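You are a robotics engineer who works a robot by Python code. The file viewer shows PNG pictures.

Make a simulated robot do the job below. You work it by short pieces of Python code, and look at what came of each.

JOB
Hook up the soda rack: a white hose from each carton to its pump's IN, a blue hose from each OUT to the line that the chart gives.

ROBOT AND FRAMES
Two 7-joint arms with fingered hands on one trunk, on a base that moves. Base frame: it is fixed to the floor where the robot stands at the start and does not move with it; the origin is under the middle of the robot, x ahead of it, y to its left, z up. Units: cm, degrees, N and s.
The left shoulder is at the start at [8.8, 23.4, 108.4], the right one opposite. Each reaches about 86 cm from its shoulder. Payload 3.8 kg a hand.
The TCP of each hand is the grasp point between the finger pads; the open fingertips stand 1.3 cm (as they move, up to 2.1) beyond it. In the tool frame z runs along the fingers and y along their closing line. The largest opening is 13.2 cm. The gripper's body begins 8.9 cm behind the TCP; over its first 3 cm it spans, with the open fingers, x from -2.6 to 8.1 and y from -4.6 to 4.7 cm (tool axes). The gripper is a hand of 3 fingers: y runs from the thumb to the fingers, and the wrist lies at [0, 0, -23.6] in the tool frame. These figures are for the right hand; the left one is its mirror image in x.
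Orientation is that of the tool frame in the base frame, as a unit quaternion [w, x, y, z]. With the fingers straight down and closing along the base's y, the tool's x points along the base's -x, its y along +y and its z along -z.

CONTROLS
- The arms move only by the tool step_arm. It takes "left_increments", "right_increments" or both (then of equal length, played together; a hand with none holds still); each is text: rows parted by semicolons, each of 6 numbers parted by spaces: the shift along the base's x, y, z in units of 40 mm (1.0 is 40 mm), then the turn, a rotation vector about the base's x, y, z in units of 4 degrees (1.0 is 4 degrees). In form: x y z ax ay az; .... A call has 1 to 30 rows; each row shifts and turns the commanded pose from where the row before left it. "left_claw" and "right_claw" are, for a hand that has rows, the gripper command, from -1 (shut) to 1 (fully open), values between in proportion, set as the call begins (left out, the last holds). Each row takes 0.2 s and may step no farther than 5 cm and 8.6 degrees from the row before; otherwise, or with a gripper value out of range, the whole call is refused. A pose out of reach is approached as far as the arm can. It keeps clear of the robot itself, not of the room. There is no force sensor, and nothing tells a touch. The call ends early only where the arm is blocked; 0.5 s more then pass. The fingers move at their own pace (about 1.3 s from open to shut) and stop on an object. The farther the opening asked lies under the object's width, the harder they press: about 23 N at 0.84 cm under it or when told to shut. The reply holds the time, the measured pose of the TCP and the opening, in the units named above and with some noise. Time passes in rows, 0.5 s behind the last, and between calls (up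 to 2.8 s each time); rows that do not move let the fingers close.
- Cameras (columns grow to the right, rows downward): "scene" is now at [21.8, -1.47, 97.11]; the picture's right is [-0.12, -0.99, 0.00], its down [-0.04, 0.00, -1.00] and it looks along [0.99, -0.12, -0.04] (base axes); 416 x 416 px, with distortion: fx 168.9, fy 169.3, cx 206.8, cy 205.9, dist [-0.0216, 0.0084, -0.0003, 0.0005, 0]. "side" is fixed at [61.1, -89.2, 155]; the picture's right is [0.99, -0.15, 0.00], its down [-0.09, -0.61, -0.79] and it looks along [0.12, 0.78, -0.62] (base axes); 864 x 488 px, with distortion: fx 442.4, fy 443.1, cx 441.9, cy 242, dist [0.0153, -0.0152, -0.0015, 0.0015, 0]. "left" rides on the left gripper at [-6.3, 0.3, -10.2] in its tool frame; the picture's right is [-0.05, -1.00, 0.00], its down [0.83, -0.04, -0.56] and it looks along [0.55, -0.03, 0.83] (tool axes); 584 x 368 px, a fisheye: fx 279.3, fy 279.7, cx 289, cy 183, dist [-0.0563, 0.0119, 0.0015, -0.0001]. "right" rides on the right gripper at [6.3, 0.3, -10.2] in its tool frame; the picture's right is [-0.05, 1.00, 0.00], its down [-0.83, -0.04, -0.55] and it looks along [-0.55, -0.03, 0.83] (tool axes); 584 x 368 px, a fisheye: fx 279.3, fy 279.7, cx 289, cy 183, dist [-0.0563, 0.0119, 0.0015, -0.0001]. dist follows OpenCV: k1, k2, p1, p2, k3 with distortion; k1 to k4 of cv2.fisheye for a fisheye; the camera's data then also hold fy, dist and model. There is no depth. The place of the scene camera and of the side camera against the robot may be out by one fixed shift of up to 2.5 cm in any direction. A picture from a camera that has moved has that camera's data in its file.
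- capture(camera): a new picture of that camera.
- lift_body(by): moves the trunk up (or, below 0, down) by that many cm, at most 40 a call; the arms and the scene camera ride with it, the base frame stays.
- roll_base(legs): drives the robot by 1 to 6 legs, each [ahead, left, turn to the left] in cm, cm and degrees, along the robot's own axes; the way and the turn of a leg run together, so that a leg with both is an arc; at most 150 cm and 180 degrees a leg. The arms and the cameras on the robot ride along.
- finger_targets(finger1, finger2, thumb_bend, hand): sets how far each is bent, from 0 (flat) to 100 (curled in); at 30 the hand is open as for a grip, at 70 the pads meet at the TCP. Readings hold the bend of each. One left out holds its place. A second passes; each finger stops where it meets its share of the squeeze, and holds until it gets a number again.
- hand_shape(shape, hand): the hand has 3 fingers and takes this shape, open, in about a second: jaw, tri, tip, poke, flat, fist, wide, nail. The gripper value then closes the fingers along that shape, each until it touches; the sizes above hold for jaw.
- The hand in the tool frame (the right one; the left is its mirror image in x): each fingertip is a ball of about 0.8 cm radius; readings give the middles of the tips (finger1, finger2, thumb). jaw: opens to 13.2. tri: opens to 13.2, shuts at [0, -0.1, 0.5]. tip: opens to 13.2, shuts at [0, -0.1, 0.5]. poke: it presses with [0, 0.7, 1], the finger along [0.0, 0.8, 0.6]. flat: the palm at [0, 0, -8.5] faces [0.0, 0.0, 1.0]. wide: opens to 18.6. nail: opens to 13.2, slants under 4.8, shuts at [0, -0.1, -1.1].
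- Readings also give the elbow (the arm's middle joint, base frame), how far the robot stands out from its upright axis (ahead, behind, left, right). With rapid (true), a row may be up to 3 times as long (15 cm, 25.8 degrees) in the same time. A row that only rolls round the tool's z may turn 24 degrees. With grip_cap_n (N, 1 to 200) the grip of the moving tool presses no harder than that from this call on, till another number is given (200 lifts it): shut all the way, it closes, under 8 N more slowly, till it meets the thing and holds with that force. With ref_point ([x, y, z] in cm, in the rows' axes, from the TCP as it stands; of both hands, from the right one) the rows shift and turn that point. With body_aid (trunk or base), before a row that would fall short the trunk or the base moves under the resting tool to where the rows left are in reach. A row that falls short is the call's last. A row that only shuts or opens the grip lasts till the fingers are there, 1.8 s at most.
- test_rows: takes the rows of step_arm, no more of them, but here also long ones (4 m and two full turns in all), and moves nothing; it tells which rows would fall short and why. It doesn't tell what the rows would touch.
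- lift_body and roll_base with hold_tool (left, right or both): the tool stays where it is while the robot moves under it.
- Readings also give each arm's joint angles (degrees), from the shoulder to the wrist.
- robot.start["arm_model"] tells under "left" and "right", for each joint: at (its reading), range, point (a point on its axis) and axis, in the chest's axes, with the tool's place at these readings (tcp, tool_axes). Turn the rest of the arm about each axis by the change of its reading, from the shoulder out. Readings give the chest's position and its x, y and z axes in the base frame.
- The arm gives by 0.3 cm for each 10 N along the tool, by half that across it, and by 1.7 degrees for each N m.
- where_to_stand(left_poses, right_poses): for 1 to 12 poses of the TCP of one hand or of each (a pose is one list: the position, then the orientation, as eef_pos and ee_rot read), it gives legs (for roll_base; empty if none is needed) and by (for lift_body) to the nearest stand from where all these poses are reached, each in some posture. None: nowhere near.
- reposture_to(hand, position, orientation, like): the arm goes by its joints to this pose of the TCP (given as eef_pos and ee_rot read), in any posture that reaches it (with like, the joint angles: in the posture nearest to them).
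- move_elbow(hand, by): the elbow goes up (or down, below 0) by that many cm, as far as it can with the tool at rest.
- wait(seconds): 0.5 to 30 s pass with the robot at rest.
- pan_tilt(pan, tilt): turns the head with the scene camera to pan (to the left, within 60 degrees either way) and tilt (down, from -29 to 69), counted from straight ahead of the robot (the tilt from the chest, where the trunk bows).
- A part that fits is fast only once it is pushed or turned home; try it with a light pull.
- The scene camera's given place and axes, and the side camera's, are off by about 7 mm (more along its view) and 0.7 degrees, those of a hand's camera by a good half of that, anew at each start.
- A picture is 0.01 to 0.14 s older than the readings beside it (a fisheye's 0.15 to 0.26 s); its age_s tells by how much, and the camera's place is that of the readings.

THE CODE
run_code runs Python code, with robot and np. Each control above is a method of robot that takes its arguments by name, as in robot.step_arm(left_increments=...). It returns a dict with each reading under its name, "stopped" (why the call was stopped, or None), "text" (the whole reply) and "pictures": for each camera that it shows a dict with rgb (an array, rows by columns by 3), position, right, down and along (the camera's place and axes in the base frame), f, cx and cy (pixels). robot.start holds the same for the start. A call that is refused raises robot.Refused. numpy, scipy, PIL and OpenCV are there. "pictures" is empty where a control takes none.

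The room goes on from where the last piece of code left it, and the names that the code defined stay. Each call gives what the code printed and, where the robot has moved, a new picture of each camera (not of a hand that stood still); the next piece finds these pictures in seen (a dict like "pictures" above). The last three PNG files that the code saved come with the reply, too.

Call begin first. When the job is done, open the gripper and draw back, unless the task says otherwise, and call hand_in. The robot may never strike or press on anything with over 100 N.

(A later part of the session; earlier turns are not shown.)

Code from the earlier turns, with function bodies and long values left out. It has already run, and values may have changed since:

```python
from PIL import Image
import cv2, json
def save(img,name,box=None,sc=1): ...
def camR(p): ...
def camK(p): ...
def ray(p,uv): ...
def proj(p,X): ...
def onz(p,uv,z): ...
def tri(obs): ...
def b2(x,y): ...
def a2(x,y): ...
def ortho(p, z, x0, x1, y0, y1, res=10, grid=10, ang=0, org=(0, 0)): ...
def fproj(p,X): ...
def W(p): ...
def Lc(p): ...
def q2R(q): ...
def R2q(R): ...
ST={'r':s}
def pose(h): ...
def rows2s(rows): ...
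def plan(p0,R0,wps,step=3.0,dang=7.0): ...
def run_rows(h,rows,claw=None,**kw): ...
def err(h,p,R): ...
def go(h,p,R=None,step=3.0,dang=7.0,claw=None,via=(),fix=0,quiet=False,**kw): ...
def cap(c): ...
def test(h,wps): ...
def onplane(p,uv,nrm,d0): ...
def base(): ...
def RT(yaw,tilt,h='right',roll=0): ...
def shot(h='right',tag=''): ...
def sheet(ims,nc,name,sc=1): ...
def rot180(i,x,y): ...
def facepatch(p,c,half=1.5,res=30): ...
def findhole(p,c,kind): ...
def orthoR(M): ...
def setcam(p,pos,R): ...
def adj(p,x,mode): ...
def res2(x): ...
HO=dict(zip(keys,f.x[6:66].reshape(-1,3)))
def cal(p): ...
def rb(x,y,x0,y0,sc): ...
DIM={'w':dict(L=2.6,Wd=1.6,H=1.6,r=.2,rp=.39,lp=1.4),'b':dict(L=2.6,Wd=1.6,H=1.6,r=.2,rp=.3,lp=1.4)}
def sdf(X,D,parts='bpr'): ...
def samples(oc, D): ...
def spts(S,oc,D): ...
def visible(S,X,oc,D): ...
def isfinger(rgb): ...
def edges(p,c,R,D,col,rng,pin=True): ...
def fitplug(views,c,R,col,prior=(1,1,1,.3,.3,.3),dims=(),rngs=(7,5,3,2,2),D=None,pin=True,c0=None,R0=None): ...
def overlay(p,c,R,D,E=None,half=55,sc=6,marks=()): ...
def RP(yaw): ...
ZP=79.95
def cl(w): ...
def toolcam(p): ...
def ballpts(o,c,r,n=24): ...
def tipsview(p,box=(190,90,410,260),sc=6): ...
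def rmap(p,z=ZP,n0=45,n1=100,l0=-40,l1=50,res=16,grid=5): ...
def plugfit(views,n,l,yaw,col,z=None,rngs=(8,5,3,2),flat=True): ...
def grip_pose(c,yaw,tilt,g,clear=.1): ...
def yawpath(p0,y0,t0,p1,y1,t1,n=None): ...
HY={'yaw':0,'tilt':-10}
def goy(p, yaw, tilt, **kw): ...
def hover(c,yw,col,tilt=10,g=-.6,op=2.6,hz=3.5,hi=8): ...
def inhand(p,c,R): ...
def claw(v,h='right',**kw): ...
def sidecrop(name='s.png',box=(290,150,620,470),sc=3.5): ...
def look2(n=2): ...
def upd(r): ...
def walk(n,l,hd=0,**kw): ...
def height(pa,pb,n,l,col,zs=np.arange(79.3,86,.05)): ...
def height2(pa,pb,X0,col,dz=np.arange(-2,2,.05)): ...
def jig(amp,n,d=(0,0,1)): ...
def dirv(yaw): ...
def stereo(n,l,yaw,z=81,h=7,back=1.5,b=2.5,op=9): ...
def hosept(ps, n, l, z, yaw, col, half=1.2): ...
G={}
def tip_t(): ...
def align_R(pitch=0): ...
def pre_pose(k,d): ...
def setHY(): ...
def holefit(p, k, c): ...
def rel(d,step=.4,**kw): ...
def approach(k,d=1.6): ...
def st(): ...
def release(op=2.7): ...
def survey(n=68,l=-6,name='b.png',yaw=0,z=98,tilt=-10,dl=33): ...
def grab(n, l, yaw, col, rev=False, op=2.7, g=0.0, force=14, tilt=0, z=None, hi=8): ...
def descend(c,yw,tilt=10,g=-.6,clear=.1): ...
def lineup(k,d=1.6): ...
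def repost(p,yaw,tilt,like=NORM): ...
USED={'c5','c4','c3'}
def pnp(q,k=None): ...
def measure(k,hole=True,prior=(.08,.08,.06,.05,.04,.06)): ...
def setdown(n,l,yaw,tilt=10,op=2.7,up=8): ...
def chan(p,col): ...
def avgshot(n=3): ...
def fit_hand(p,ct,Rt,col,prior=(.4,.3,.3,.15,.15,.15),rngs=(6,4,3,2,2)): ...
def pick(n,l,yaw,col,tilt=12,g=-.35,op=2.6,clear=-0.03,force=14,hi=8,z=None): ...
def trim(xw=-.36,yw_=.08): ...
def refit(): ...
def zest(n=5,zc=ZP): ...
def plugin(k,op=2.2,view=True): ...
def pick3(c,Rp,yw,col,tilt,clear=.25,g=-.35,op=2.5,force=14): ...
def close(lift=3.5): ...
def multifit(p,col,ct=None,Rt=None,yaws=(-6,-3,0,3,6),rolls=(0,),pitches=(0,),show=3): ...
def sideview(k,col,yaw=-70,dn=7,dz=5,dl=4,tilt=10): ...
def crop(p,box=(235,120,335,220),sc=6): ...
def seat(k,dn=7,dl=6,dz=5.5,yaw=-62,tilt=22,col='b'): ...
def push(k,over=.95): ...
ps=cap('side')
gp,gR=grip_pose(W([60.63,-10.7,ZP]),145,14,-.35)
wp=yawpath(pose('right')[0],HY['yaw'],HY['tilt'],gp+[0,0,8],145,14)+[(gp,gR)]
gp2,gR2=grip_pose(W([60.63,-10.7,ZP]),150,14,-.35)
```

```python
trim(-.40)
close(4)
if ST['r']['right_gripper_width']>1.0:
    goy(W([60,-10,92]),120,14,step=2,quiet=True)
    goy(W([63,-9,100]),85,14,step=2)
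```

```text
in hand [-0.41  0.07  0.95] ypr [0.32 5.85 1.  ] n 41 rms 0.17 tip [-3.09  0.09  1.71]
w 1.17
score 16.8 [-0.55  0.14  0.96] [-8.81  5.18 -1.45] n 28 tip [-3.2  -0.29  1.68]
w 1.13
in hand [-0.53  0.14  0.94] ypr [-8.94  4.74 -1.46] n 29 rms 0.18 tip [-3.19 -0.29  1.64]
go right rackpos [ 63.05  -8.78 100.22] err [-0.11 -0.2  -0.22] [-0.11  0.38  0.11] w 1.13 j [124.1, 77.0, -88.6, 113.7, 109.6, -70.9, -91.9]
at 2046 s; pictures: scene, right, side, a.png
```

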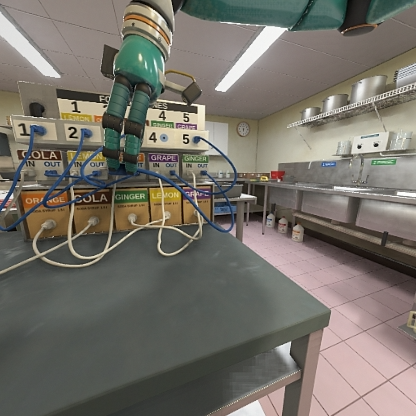

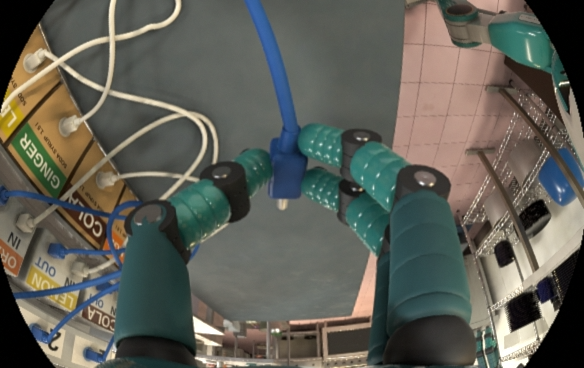

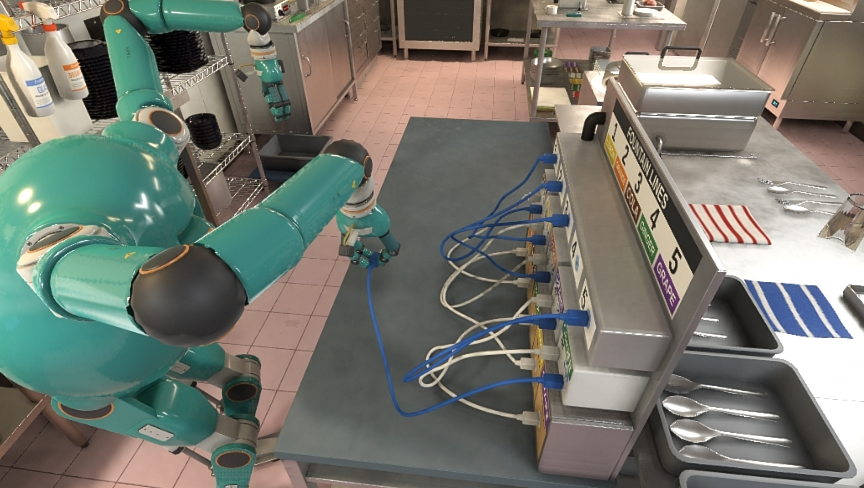

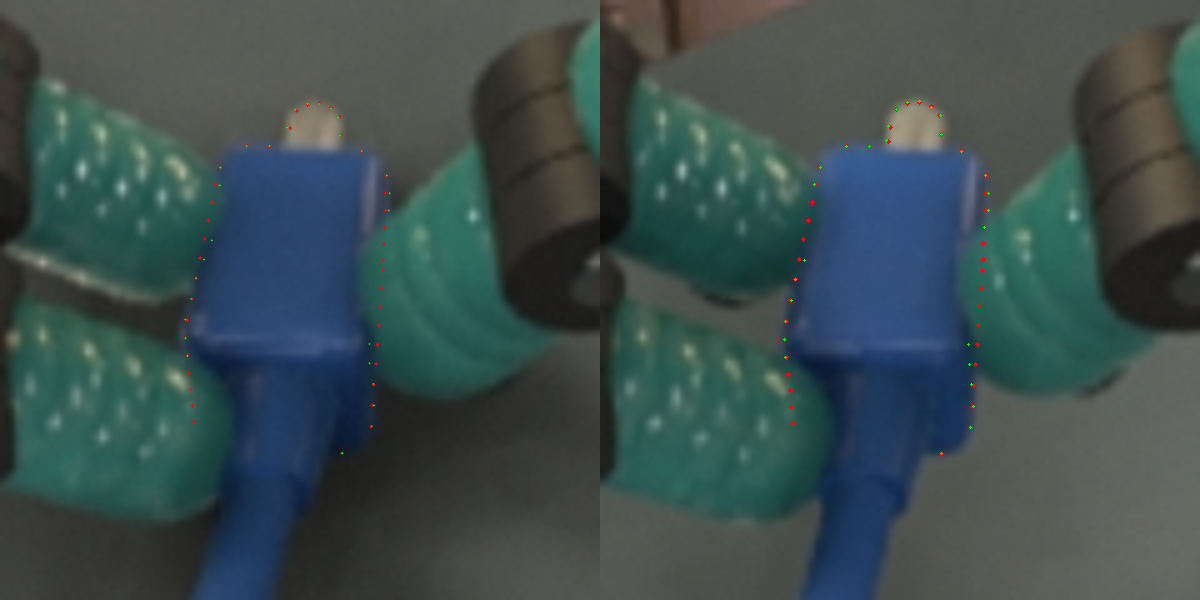

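```python
goy(W([68,-10,106]),50,18,step=2,quiet=True)
walk(15,3,25,hold_tool='right')
goy(W([76,-14,110]),25,20,step=2)
walk(19.5,4.5,25,hold_tool='right')
goy(W([83,-17,112]),10,18,step=2)
walk(20,4.5,40,hold_tool='right')
goy(W([87,-17.6,111.4]),8,13,step=1.5)
o=multifit(avgshot(2),'b',yaws=(-4,0,4),pitches=(0,-4,-8));save(o,'a.png')
```

```text
base (array([14.73,  3.12]), 24.799999999999997) hand [ 68.16 -10.   105.81]
go right rackpos [ 75.83 -14.09 109.92] err [0.19 0.04 0.08] [-0.09  0.35  0.03] w 1.12 j [130.2, 105.6, -85.6, 106.5, 102.3, -87.3, -60.4]
base (array([18.94,  4.44]), 25.1) hand [ 75.8  -14.15 109.92]
go right rackpos [ 82.98 -17.04 112.05] err [ 0.03  0.03 -0.05] [0.16 0.07 0.2 ] w 1.12 j [128.6, 103.8, -82.2, 97.1, 99.3, -95.2, -53.1]
base (array([20.62,  4.25]), 39.9) hand [ 82.99 -17.03 112.08]
go right rackpos [ 87.15 -17.58 111.44] err [-0.15  0.02 -0.04] [-0.14  0.23 -0.26] w 1.11 j [129.3, 121.5, -83.8, 93.3, 97.0, -103.6, -59.1]
score 18.9 [-0.64  0.12  0.97] [-7.94 -1.62 -2.17] n 31 tip [-3.36 -0.26  1.37]
score 18.9 [-0.63  0.13  0.97] [-7.94 -1.83 -2.18] n 31 tip [-3.35 -0.26  1.36]
score 18.9 [-0.63  0.13  0.97] [-7.97 -1.83 -2.28] n 31 tip [-3.35 -0.26  1.36]
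at 2064 s; pictures: scene, right, left, side, a.png
```

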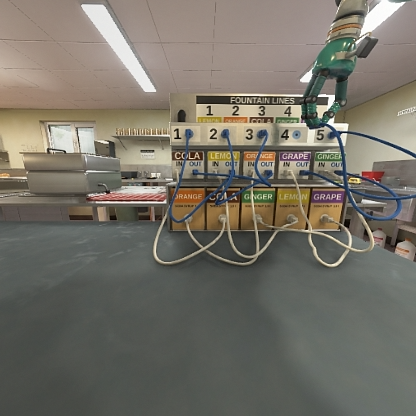

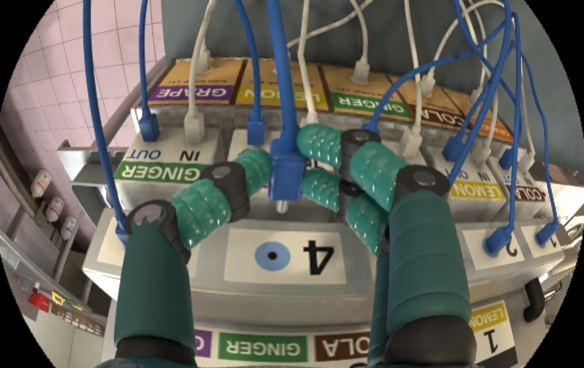

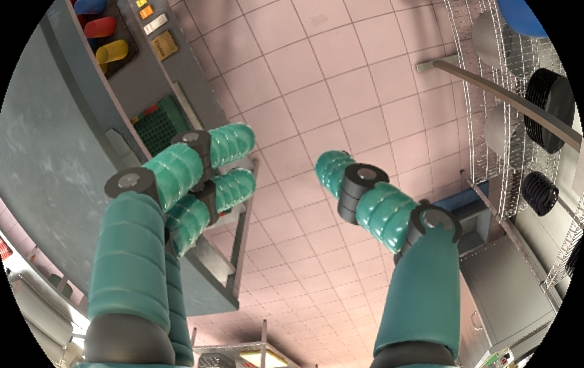

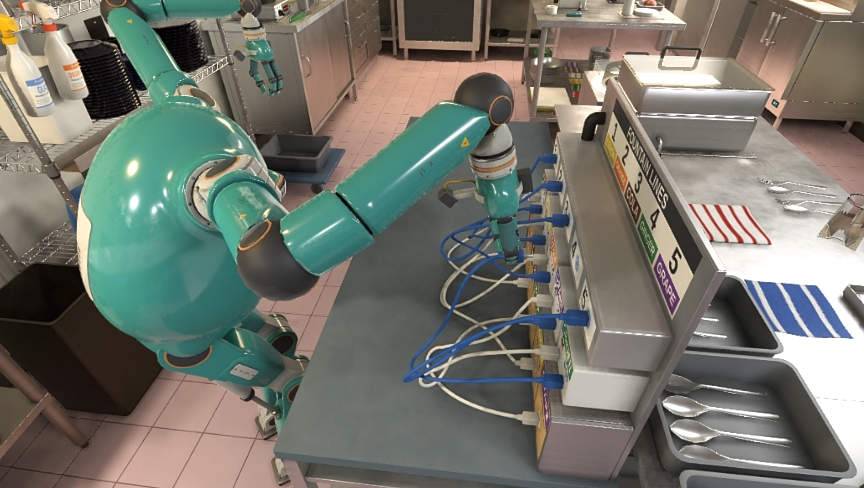

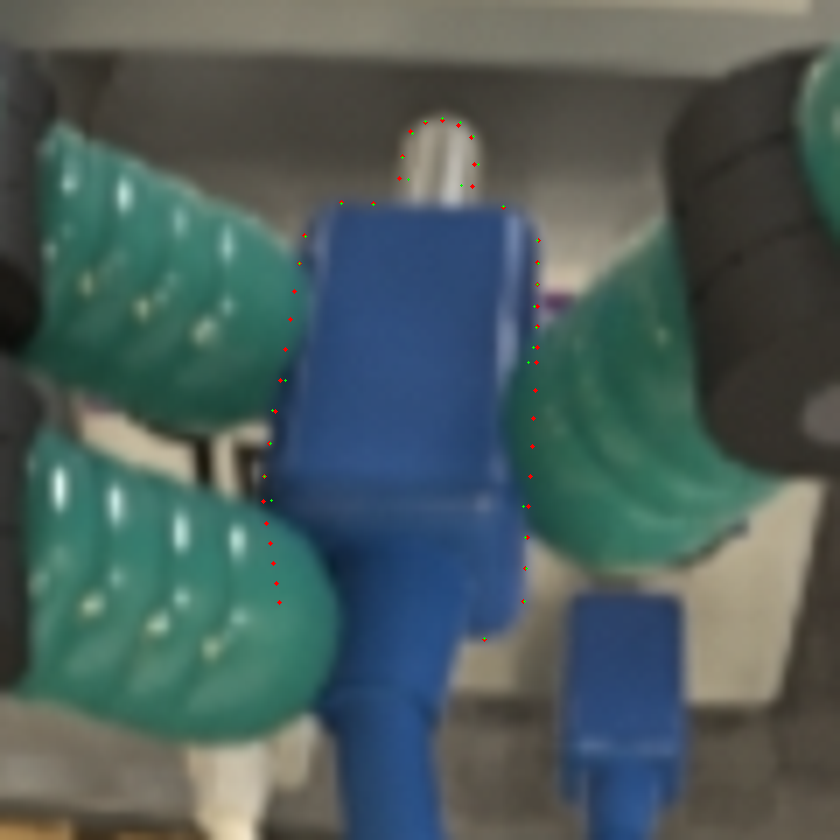

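```python
e=lineup('l4');print(e,HY);save(G['im'],'b.png')
```

```text
in hand [-0.62  0.13  0.95] ypr [-8.02 -1.59 -2.52] n 32 rms 0.25 tip [-3.35 -0.25  1.35]
go right rackpos [ 92.47 -17.91 110.83] err [-0.14  0.1   0.07] [ 0.06 -0.04  0.21] w 1.11 j [125.8, 111.0, -85.4, 73.7, 96.8, -104.2, -68.1]
in hand [-0.63  0.13  0.95] ypr [-7.48 -1.51 -1.96] n 31 rms 0.25 tip [-3.35 -0.23  1.35]
pnp ['l4'] shift [0.01 0.02 0.01] res 0.00
tip - hole [-1.53 -0.05 -0.07] axis yaw 0.3 pitch -0.0 w 1.11
in hand [-0.63  0.13  0.94] ypr [-7.57 -1.46 -1.77] n 32 rms 0.24 tip [-3.36 -0.24  1.35]
pnp ['l4'] shift [-0.01  0.03 -0.01] res 0.00
tip - hole [-1.38 -0.06  0.1 ] axis yaw 0.2 pitch -0.0 w 1.11
in hand [-0.63  0.13  0.95] ypr [-7.27 -1.31 -1.55] n 31 rms 0.26 tip [-3.36 -0.22  1.36]
pnp ['l4'] shift [0.02 0.04 0.03] res 0.01
tip - hole [-1.37  0.05 -0.03] axis yaw 0.5 pitch -0.2 w 1.11
[-1.37  0.05 -0.03] {'yaw': np.float64(7.808547934388031), 'tilt': np.float64(8.381180157477354)}
at 2069 s; pictures: scene, right, side, b.png
```

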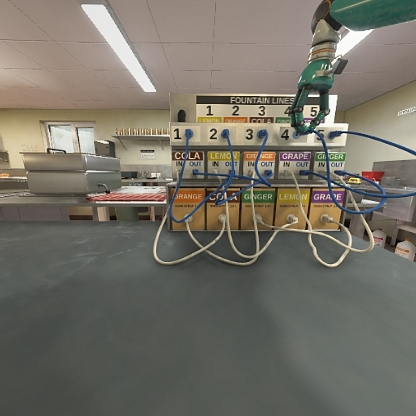

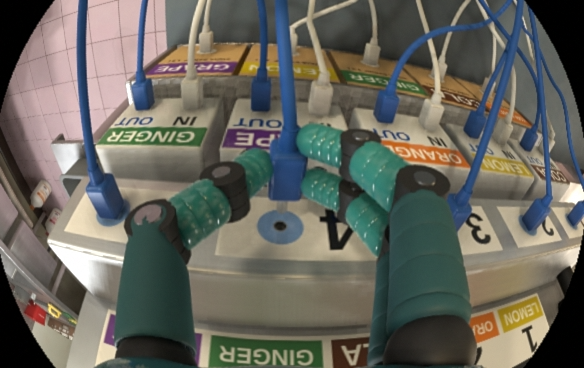

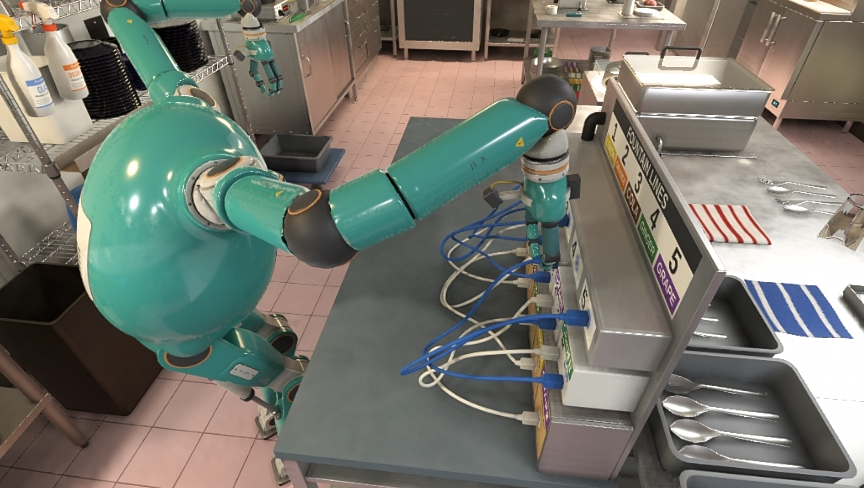

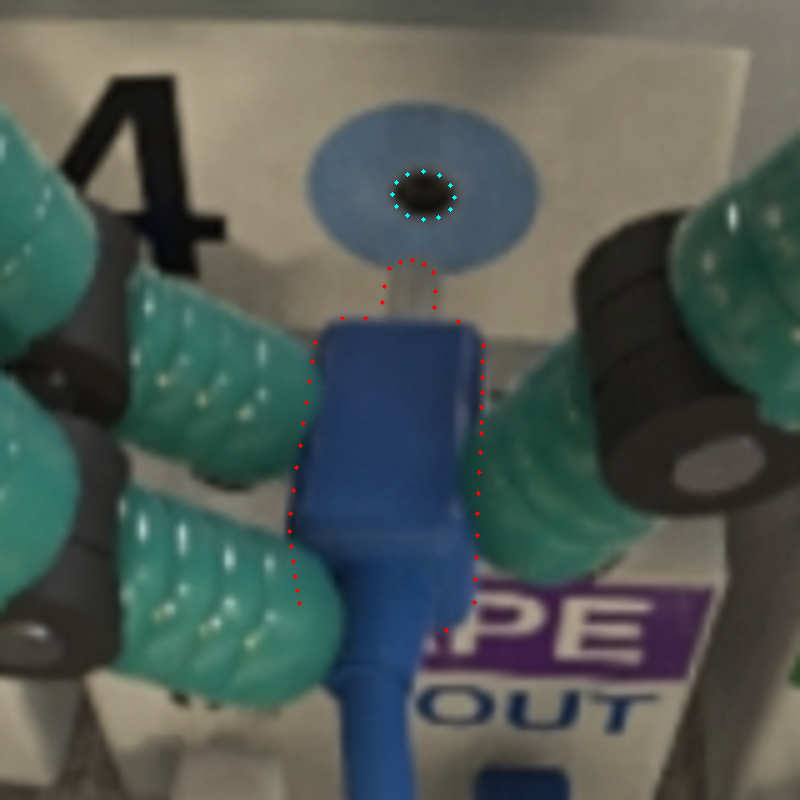

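```python
ok=push('l4');print(ok)
```

```text
in hand [-0.6   0.17  0.94] ypr [-7.35 -1.09 -1.73] n 18 rms 0.33 tip [-3.32 -0.19  1.37]
tip - hole [ 0.68  0.07 -0.01] axis yaw 0.4 pitch -0.6 w 1.14
tcp [ 95.57 -17.86 111.08] tilt 7.81 cam [ 87.82 -18.67 120.27] w 1.2
in hand [-0.52  0.21  0.93] ypr [-6.62 -1.52 -2.2 ] n 15 rms 0.30 tip [-3.25 -0.11  1.34]
tip - hole [1.38 0.01 0.01] axis yaw 1.3 pitch -0.8 w 1.2
tcp [ 95.24 -17.87 110.84] tilt 8.74 cam [ 87.49 -18.62 120.01] w 1.14
in hand [-0.53  0.17  0.94] ypr [-5.97 -1.58 -2.12] n 12 rms 0.20 tip [-3.27 -0.12  1.35]
tip - hole [ 1.23  0.04 -0.07] axis yaw 1.7 pitch 0.3 w 1.07
tcp [ 95.61 -17.94 111.02] tilt 7.69 cam [ 87.88 -18.71 120.39] w 1.06
depth in / home / pulled 0.68 1.37 1.23
True
at 2080 s; pictures: scene, right, side, c.png
```

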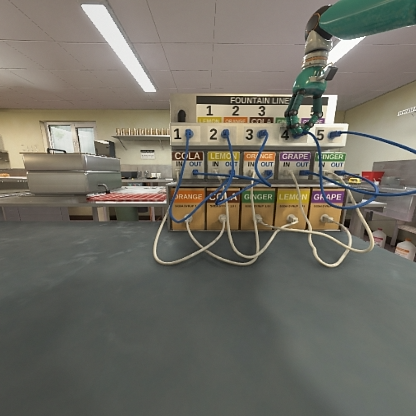

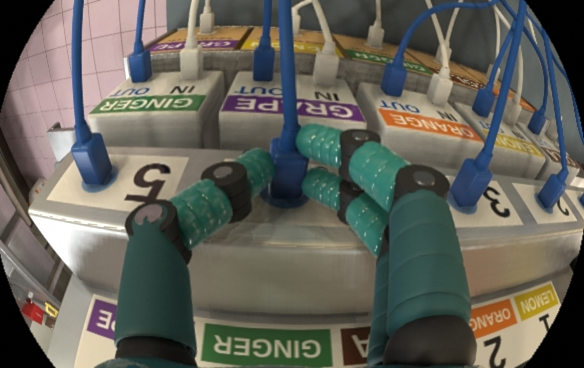

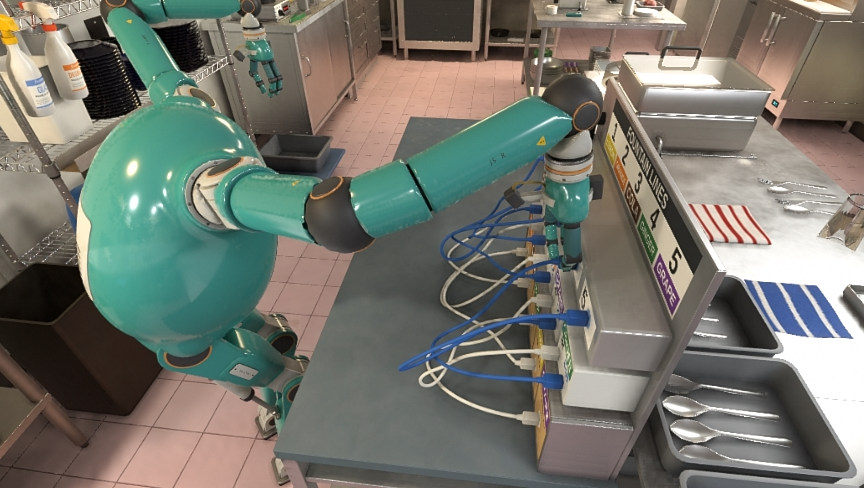

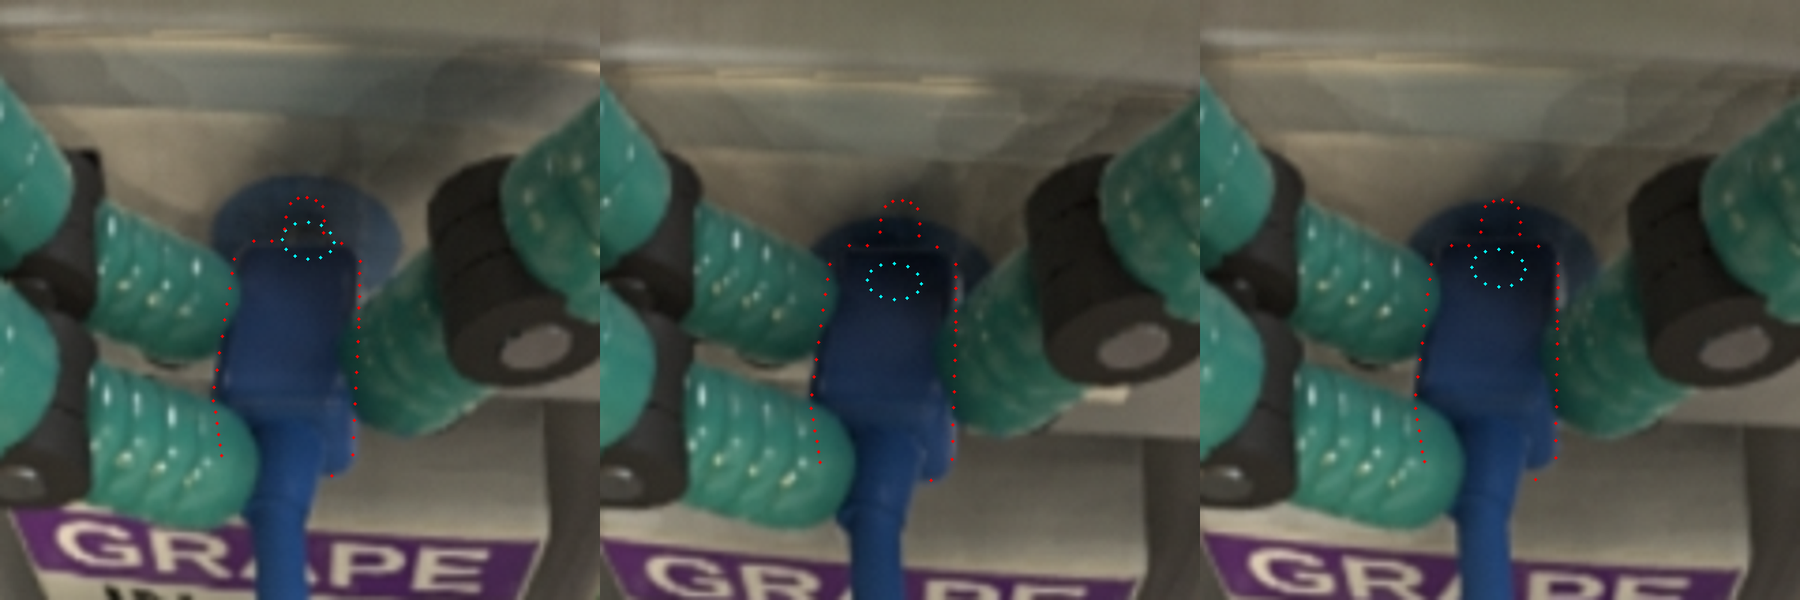

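```python
USED.add('l4');release(2.2)
goy(W([89,-17.6+2,115]),0,20,quiet=True)
save(seat('l4'),'a.png')
```

```text
seat l4 gap -0.03 [-1.33  0.04 -0.05] [ 0.31 -0.45 10.1 ] n 22 rms 0.22
at 2088 s; pictures: scene, right, side, a.png
```

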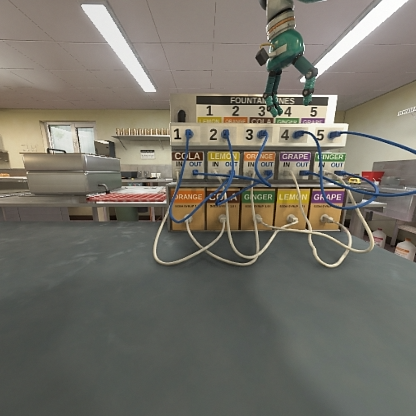

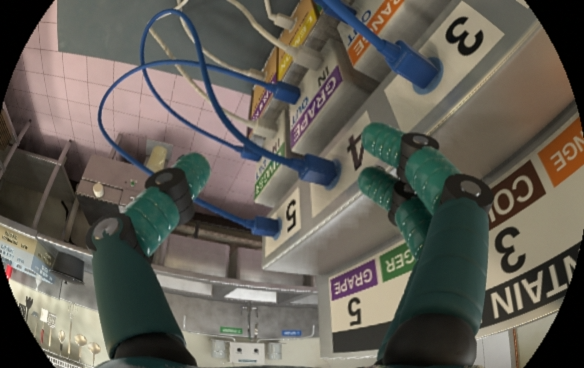

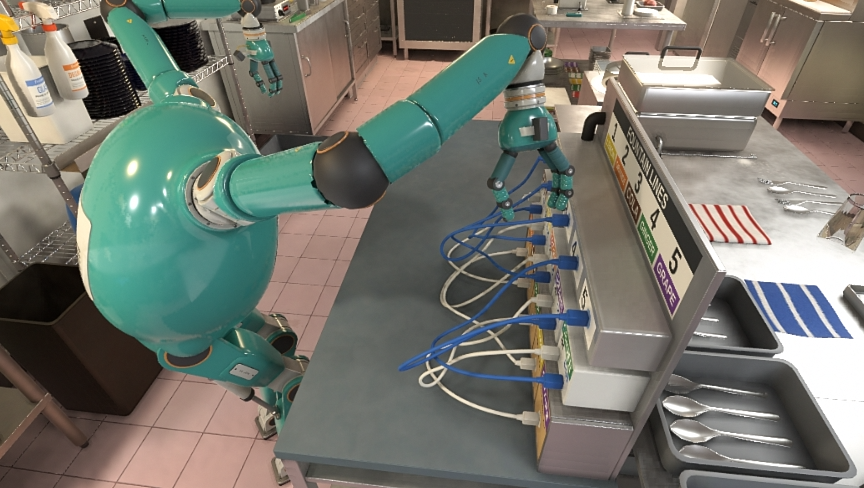

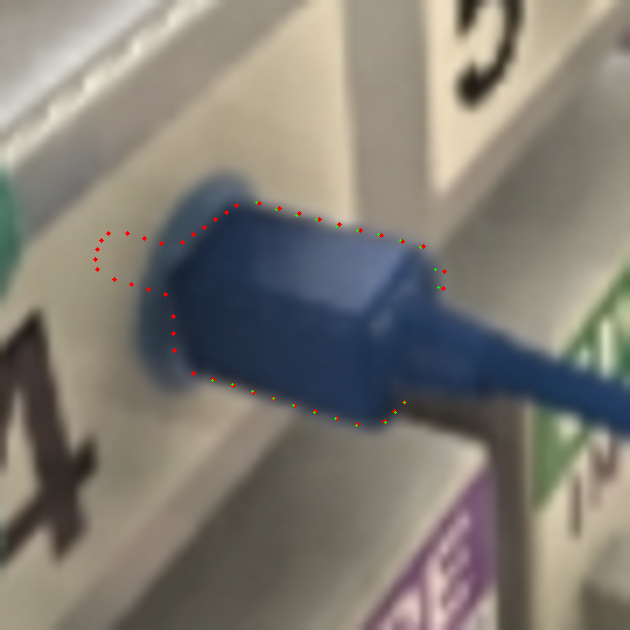

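```python
V=[]
def vw(l,n=88.5,z=116.5,yaw=-70,tilt=12):
    r=goy(W([n,l,z]),yaw,tilt,quiet=True,claw=1 if False else cl(7));p=cal(avgshot(3));V.append(p);print(Lc(pose('right')[0]),Lc(p['position']))
for l in (-24,-13,-2): vw(l)
walk(20,27,40,hold_tool='right')
for l in (9,20): vw(l)
sheet([v['rgb'][::-1,::-1].copy() for v in V],3,'a.png')
print({k:HO[k].round(2).tolist() for k in HO})
```

```text
!! right hand out of reach, approached as far as the arm can: row 2 (row 2: joint 1, 6 at its end (1 is at the shoulder); short by 0.6 cm and 0.0 degrees)
[ 90.09 -16.02 116.09] [ 86.29  -7.37 124.08]
[ 88.3  -13.1  116.36] [ 85.97  -5.09 125.37]
[ 88.43  -1.9  116.45] [ 86.14   6.   125.21]
base (array([20.58, 14.38]), 39.9) hand [ 88.44  -2.04 116.41]
[ 88.47   8.96 116.52] [ 86.28  17.08 125.44]
[ 88.51  19.96 116.43] [ 86.18  28.08 125.36]
{'c1': [94.66, 16.46, 83.82], 'i1': [95.96, 18.98, 98.41], 'o1': [95.97, 13.99, 98.41], 'l1': [97.48, 16.0, 110.03], 'c2': [94.66, 5.27, 83.81], 'i2': [95.95, 7.78, 98.42], 'o2': [95.95, 2.78, 98.43], 'l2': [97.44, 4.79, 110.03], 'c3': [94.65, -5.94, 83.82], 'i3': [95.95, -3.42, 98.44], 'o3': [95.94, -8.42, 98.45], 'l3': [97.43, -6.41, 110.05], 'c4': [94.63, -17.14, 83.84], 'i4': [95.92, -14.62, 98.45], 'o4': [95.92, -19.62, 98.46], 'l4': [97.42, -17.61, 110.06], 'c5': [94.64, -28.35, 83.83], 'i5': [95.92, -25.82, 98.46], 'o5': [95.91, -30.82, 98.46], 'l5': [97.41, -28.81, 110.07]}
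at 2104 s; pictures: scene, right, left, side, a.png
```

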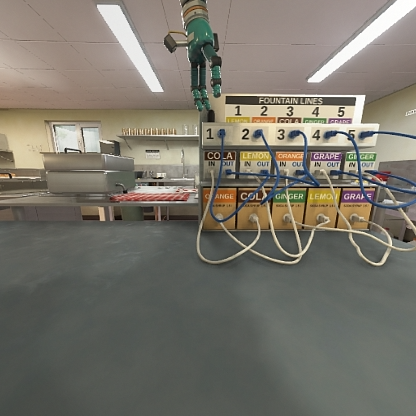

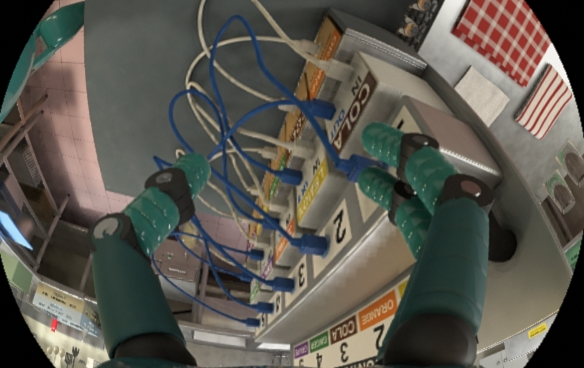

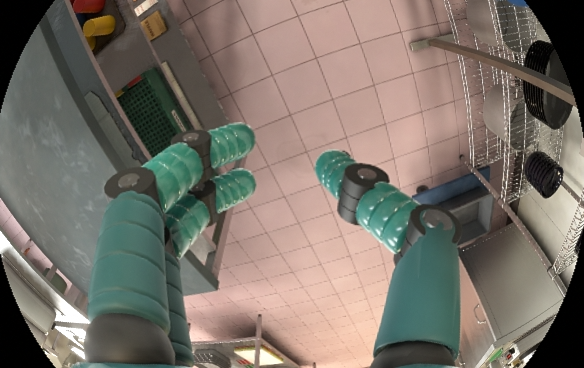

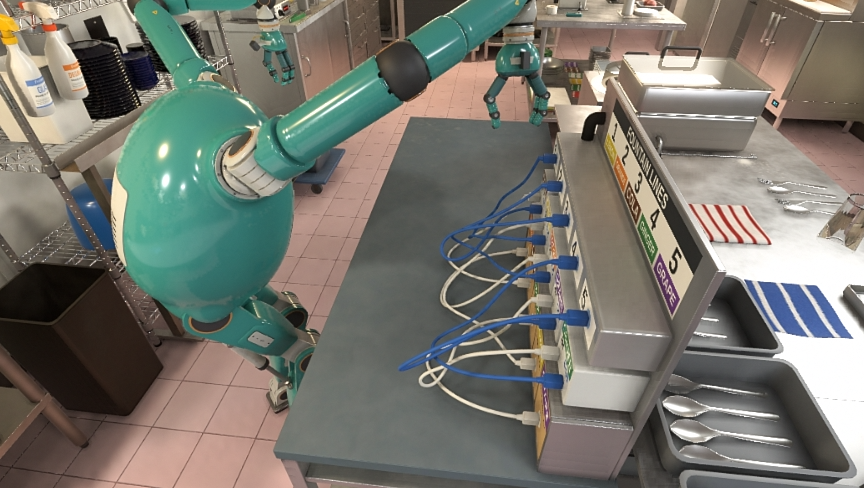

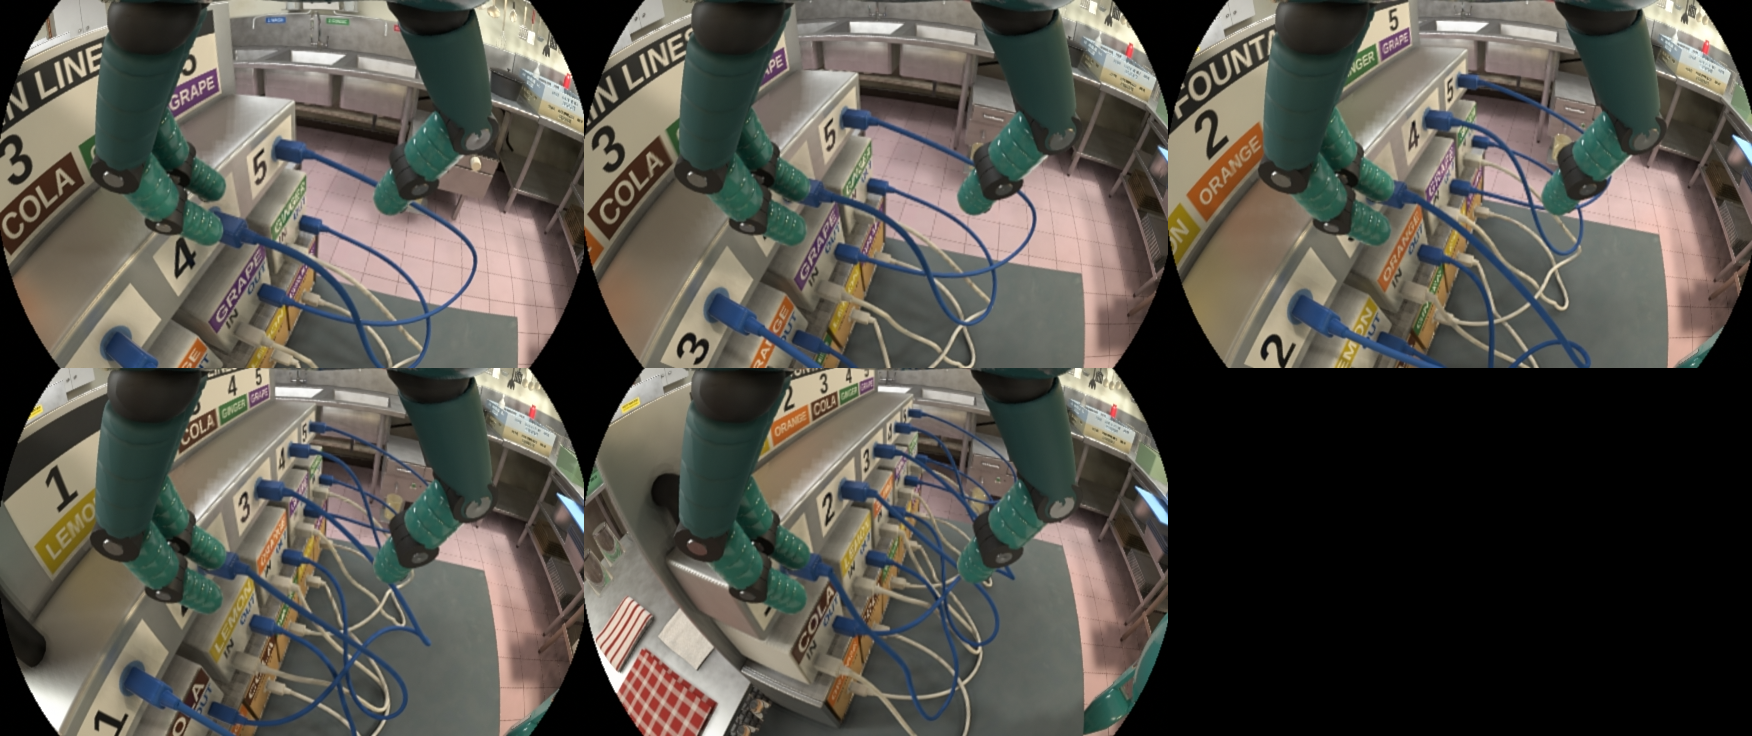

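```python
def seatcrop(p,k,half=24,sc=8):
    col='w' if k[0] in 'ci' else 'b';D=DIM[col];h=HO[k];c=W(h-[D['L']/2,0,0])
    u=fproj(p,c[None])[0];box=(int(u[0]-half),int(u[1]-half),int(u[0]-half)+2*half,int(u[1]-half)+2*half)
    im=np.array(Image.fromarray(p['rgb']).crop(box).resize((2*half*sc,2*half*sc),Image.BICUBIC)).astype(float)
    im=np.clip(im*(200/np.percentile(im,98)),0,255).astype(np.uint8)
    for x in (0,-D['L']):
        for sy in (-1,1):
            for sz in (-1,1):
                v=fproj(p,W(h+[x,sy*(D['Wd']/2-.06),sz*(D['H']/2-.06)])[None])[0]
                cv2.circle(im,tuple(int(t) for t in (v-box[:2]+.5)*sc),2,(255,0,0) if x==0 else (255,255,0),-1)
    im=im[::-1,::-1].copy();cv2.putText(im,k,(5,25),0,.9,(0,255,0),2);return im
vi={'5':0,'4':1,'3':2,'2':3,'1':4}
sheet([seatcrop(V[vi[str(j)]],r+str(j)) for r in 'oic' for j in range(1,6)],5,'a.png')
```

```text
at 2104 s; pictures: a.png
```

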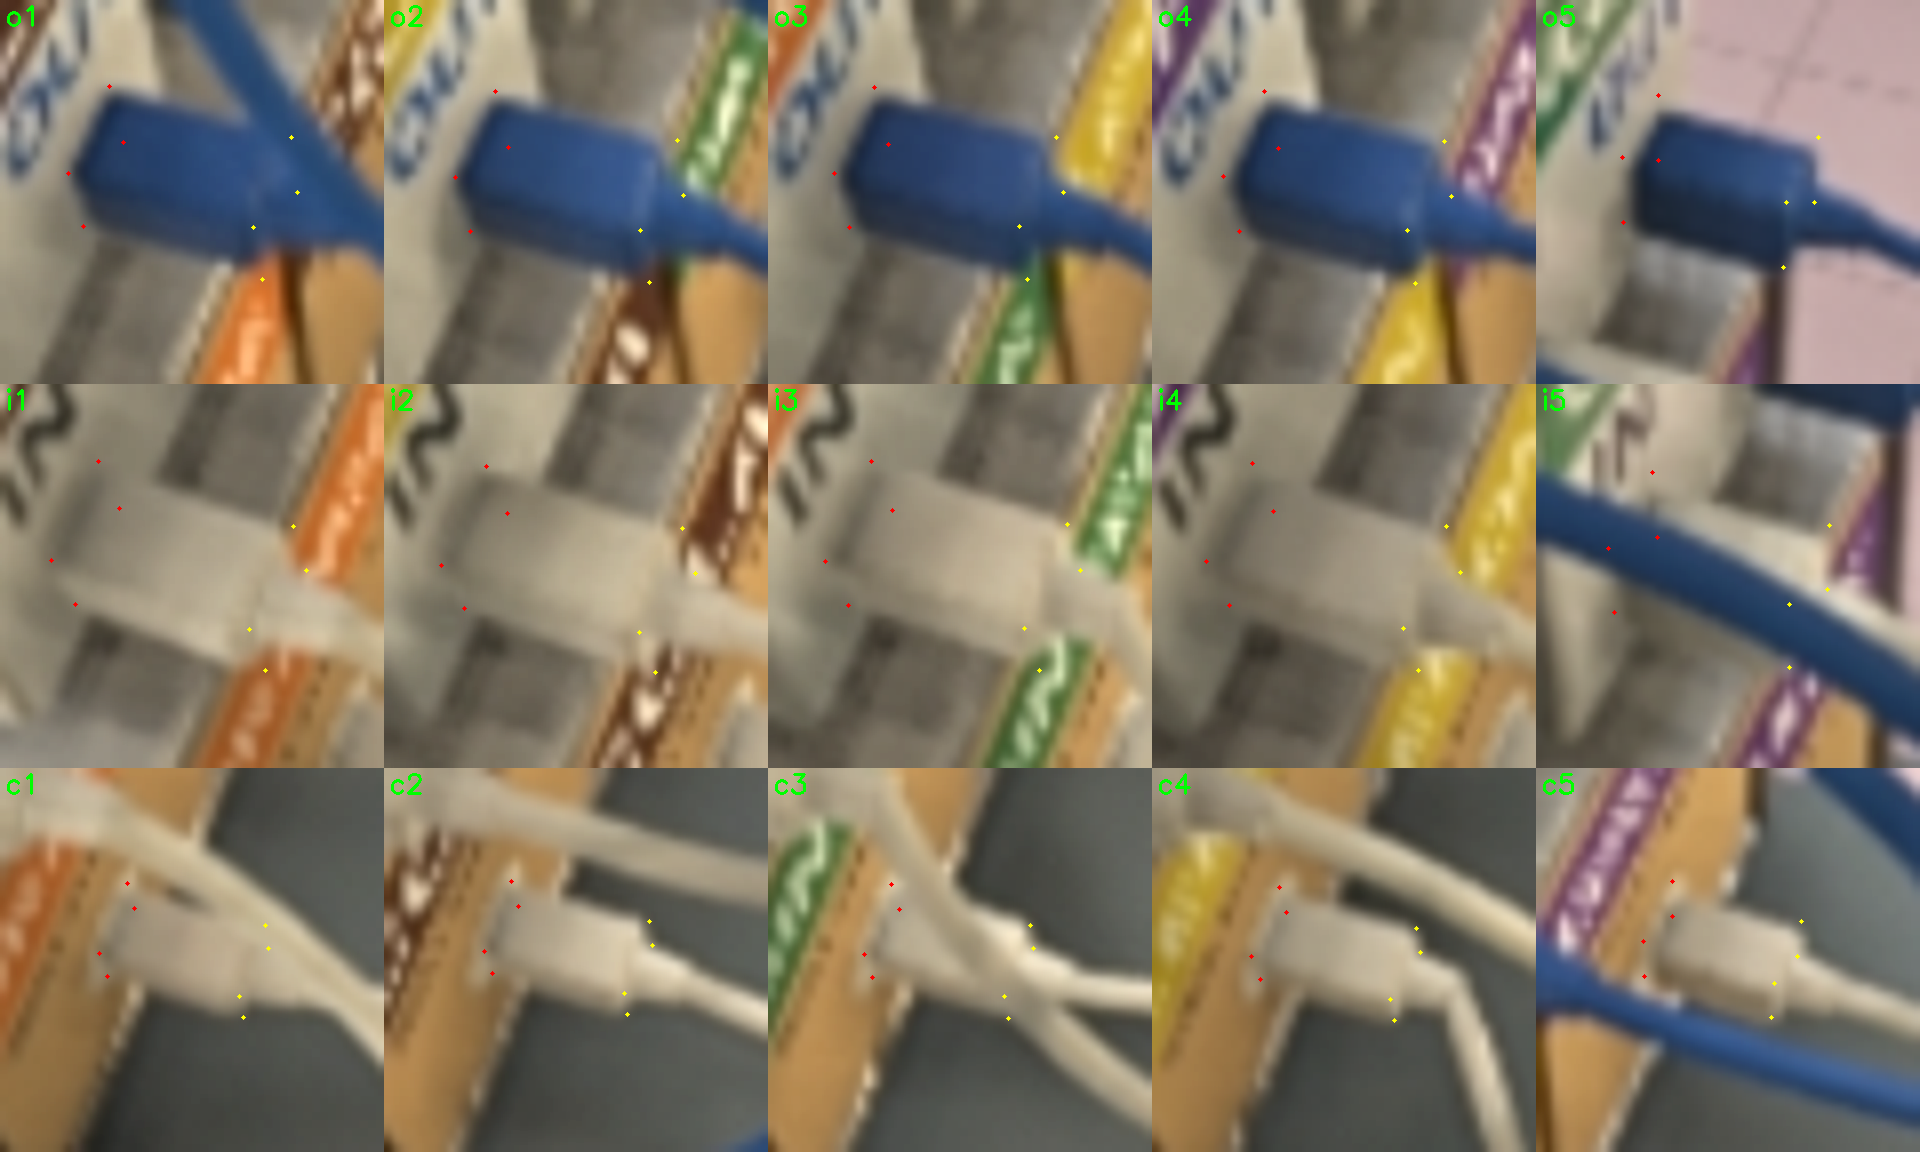

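```python
sheet([seatcrop(V[3],'l1',30,6),seatcrop(V[4],'l2',30,6),seatcrop(V[3],'l3',30,6),seatcrop(V[2],'l4',30,6),seatcrop(V[1],'l5',30,6),
       seatcrop(V[4],'i2',20,9),seatcrop(V[3],'i3',20,9),seatcrop(V[2],'i4',20,9),seatcrop(V[1],'i5',20,9),seatcrop(V[1],'o5',20,9)],5,'a.png')
goy(W([84,10,118]),-30,28,quiet=True)
goy(W([74,2,116]),0,38,quiet=True,claw=1)
walk(13,12,25,hold_tool='right')
F=[]
for l,yaw in ((6,0),(-19,0)):
    goy(W([69,l,113]),yaw,32,quiet=True);F.append(cal(avgshot(3)))
sheet([cv2.resize(v['rgb'][::-1,::-1][60:368,90:500].copy(),None,fx=2.3,fy=2.3,interpolation=cv2.INTER_CUBIC) for v in F],2,'b.png')
```

```text
base (array([12.33, 11.85]), 24.9) hand [ 74.09   1.98 115.81]
at 2118 s; pictures: scene, right, left, side, a.png, b.png
```

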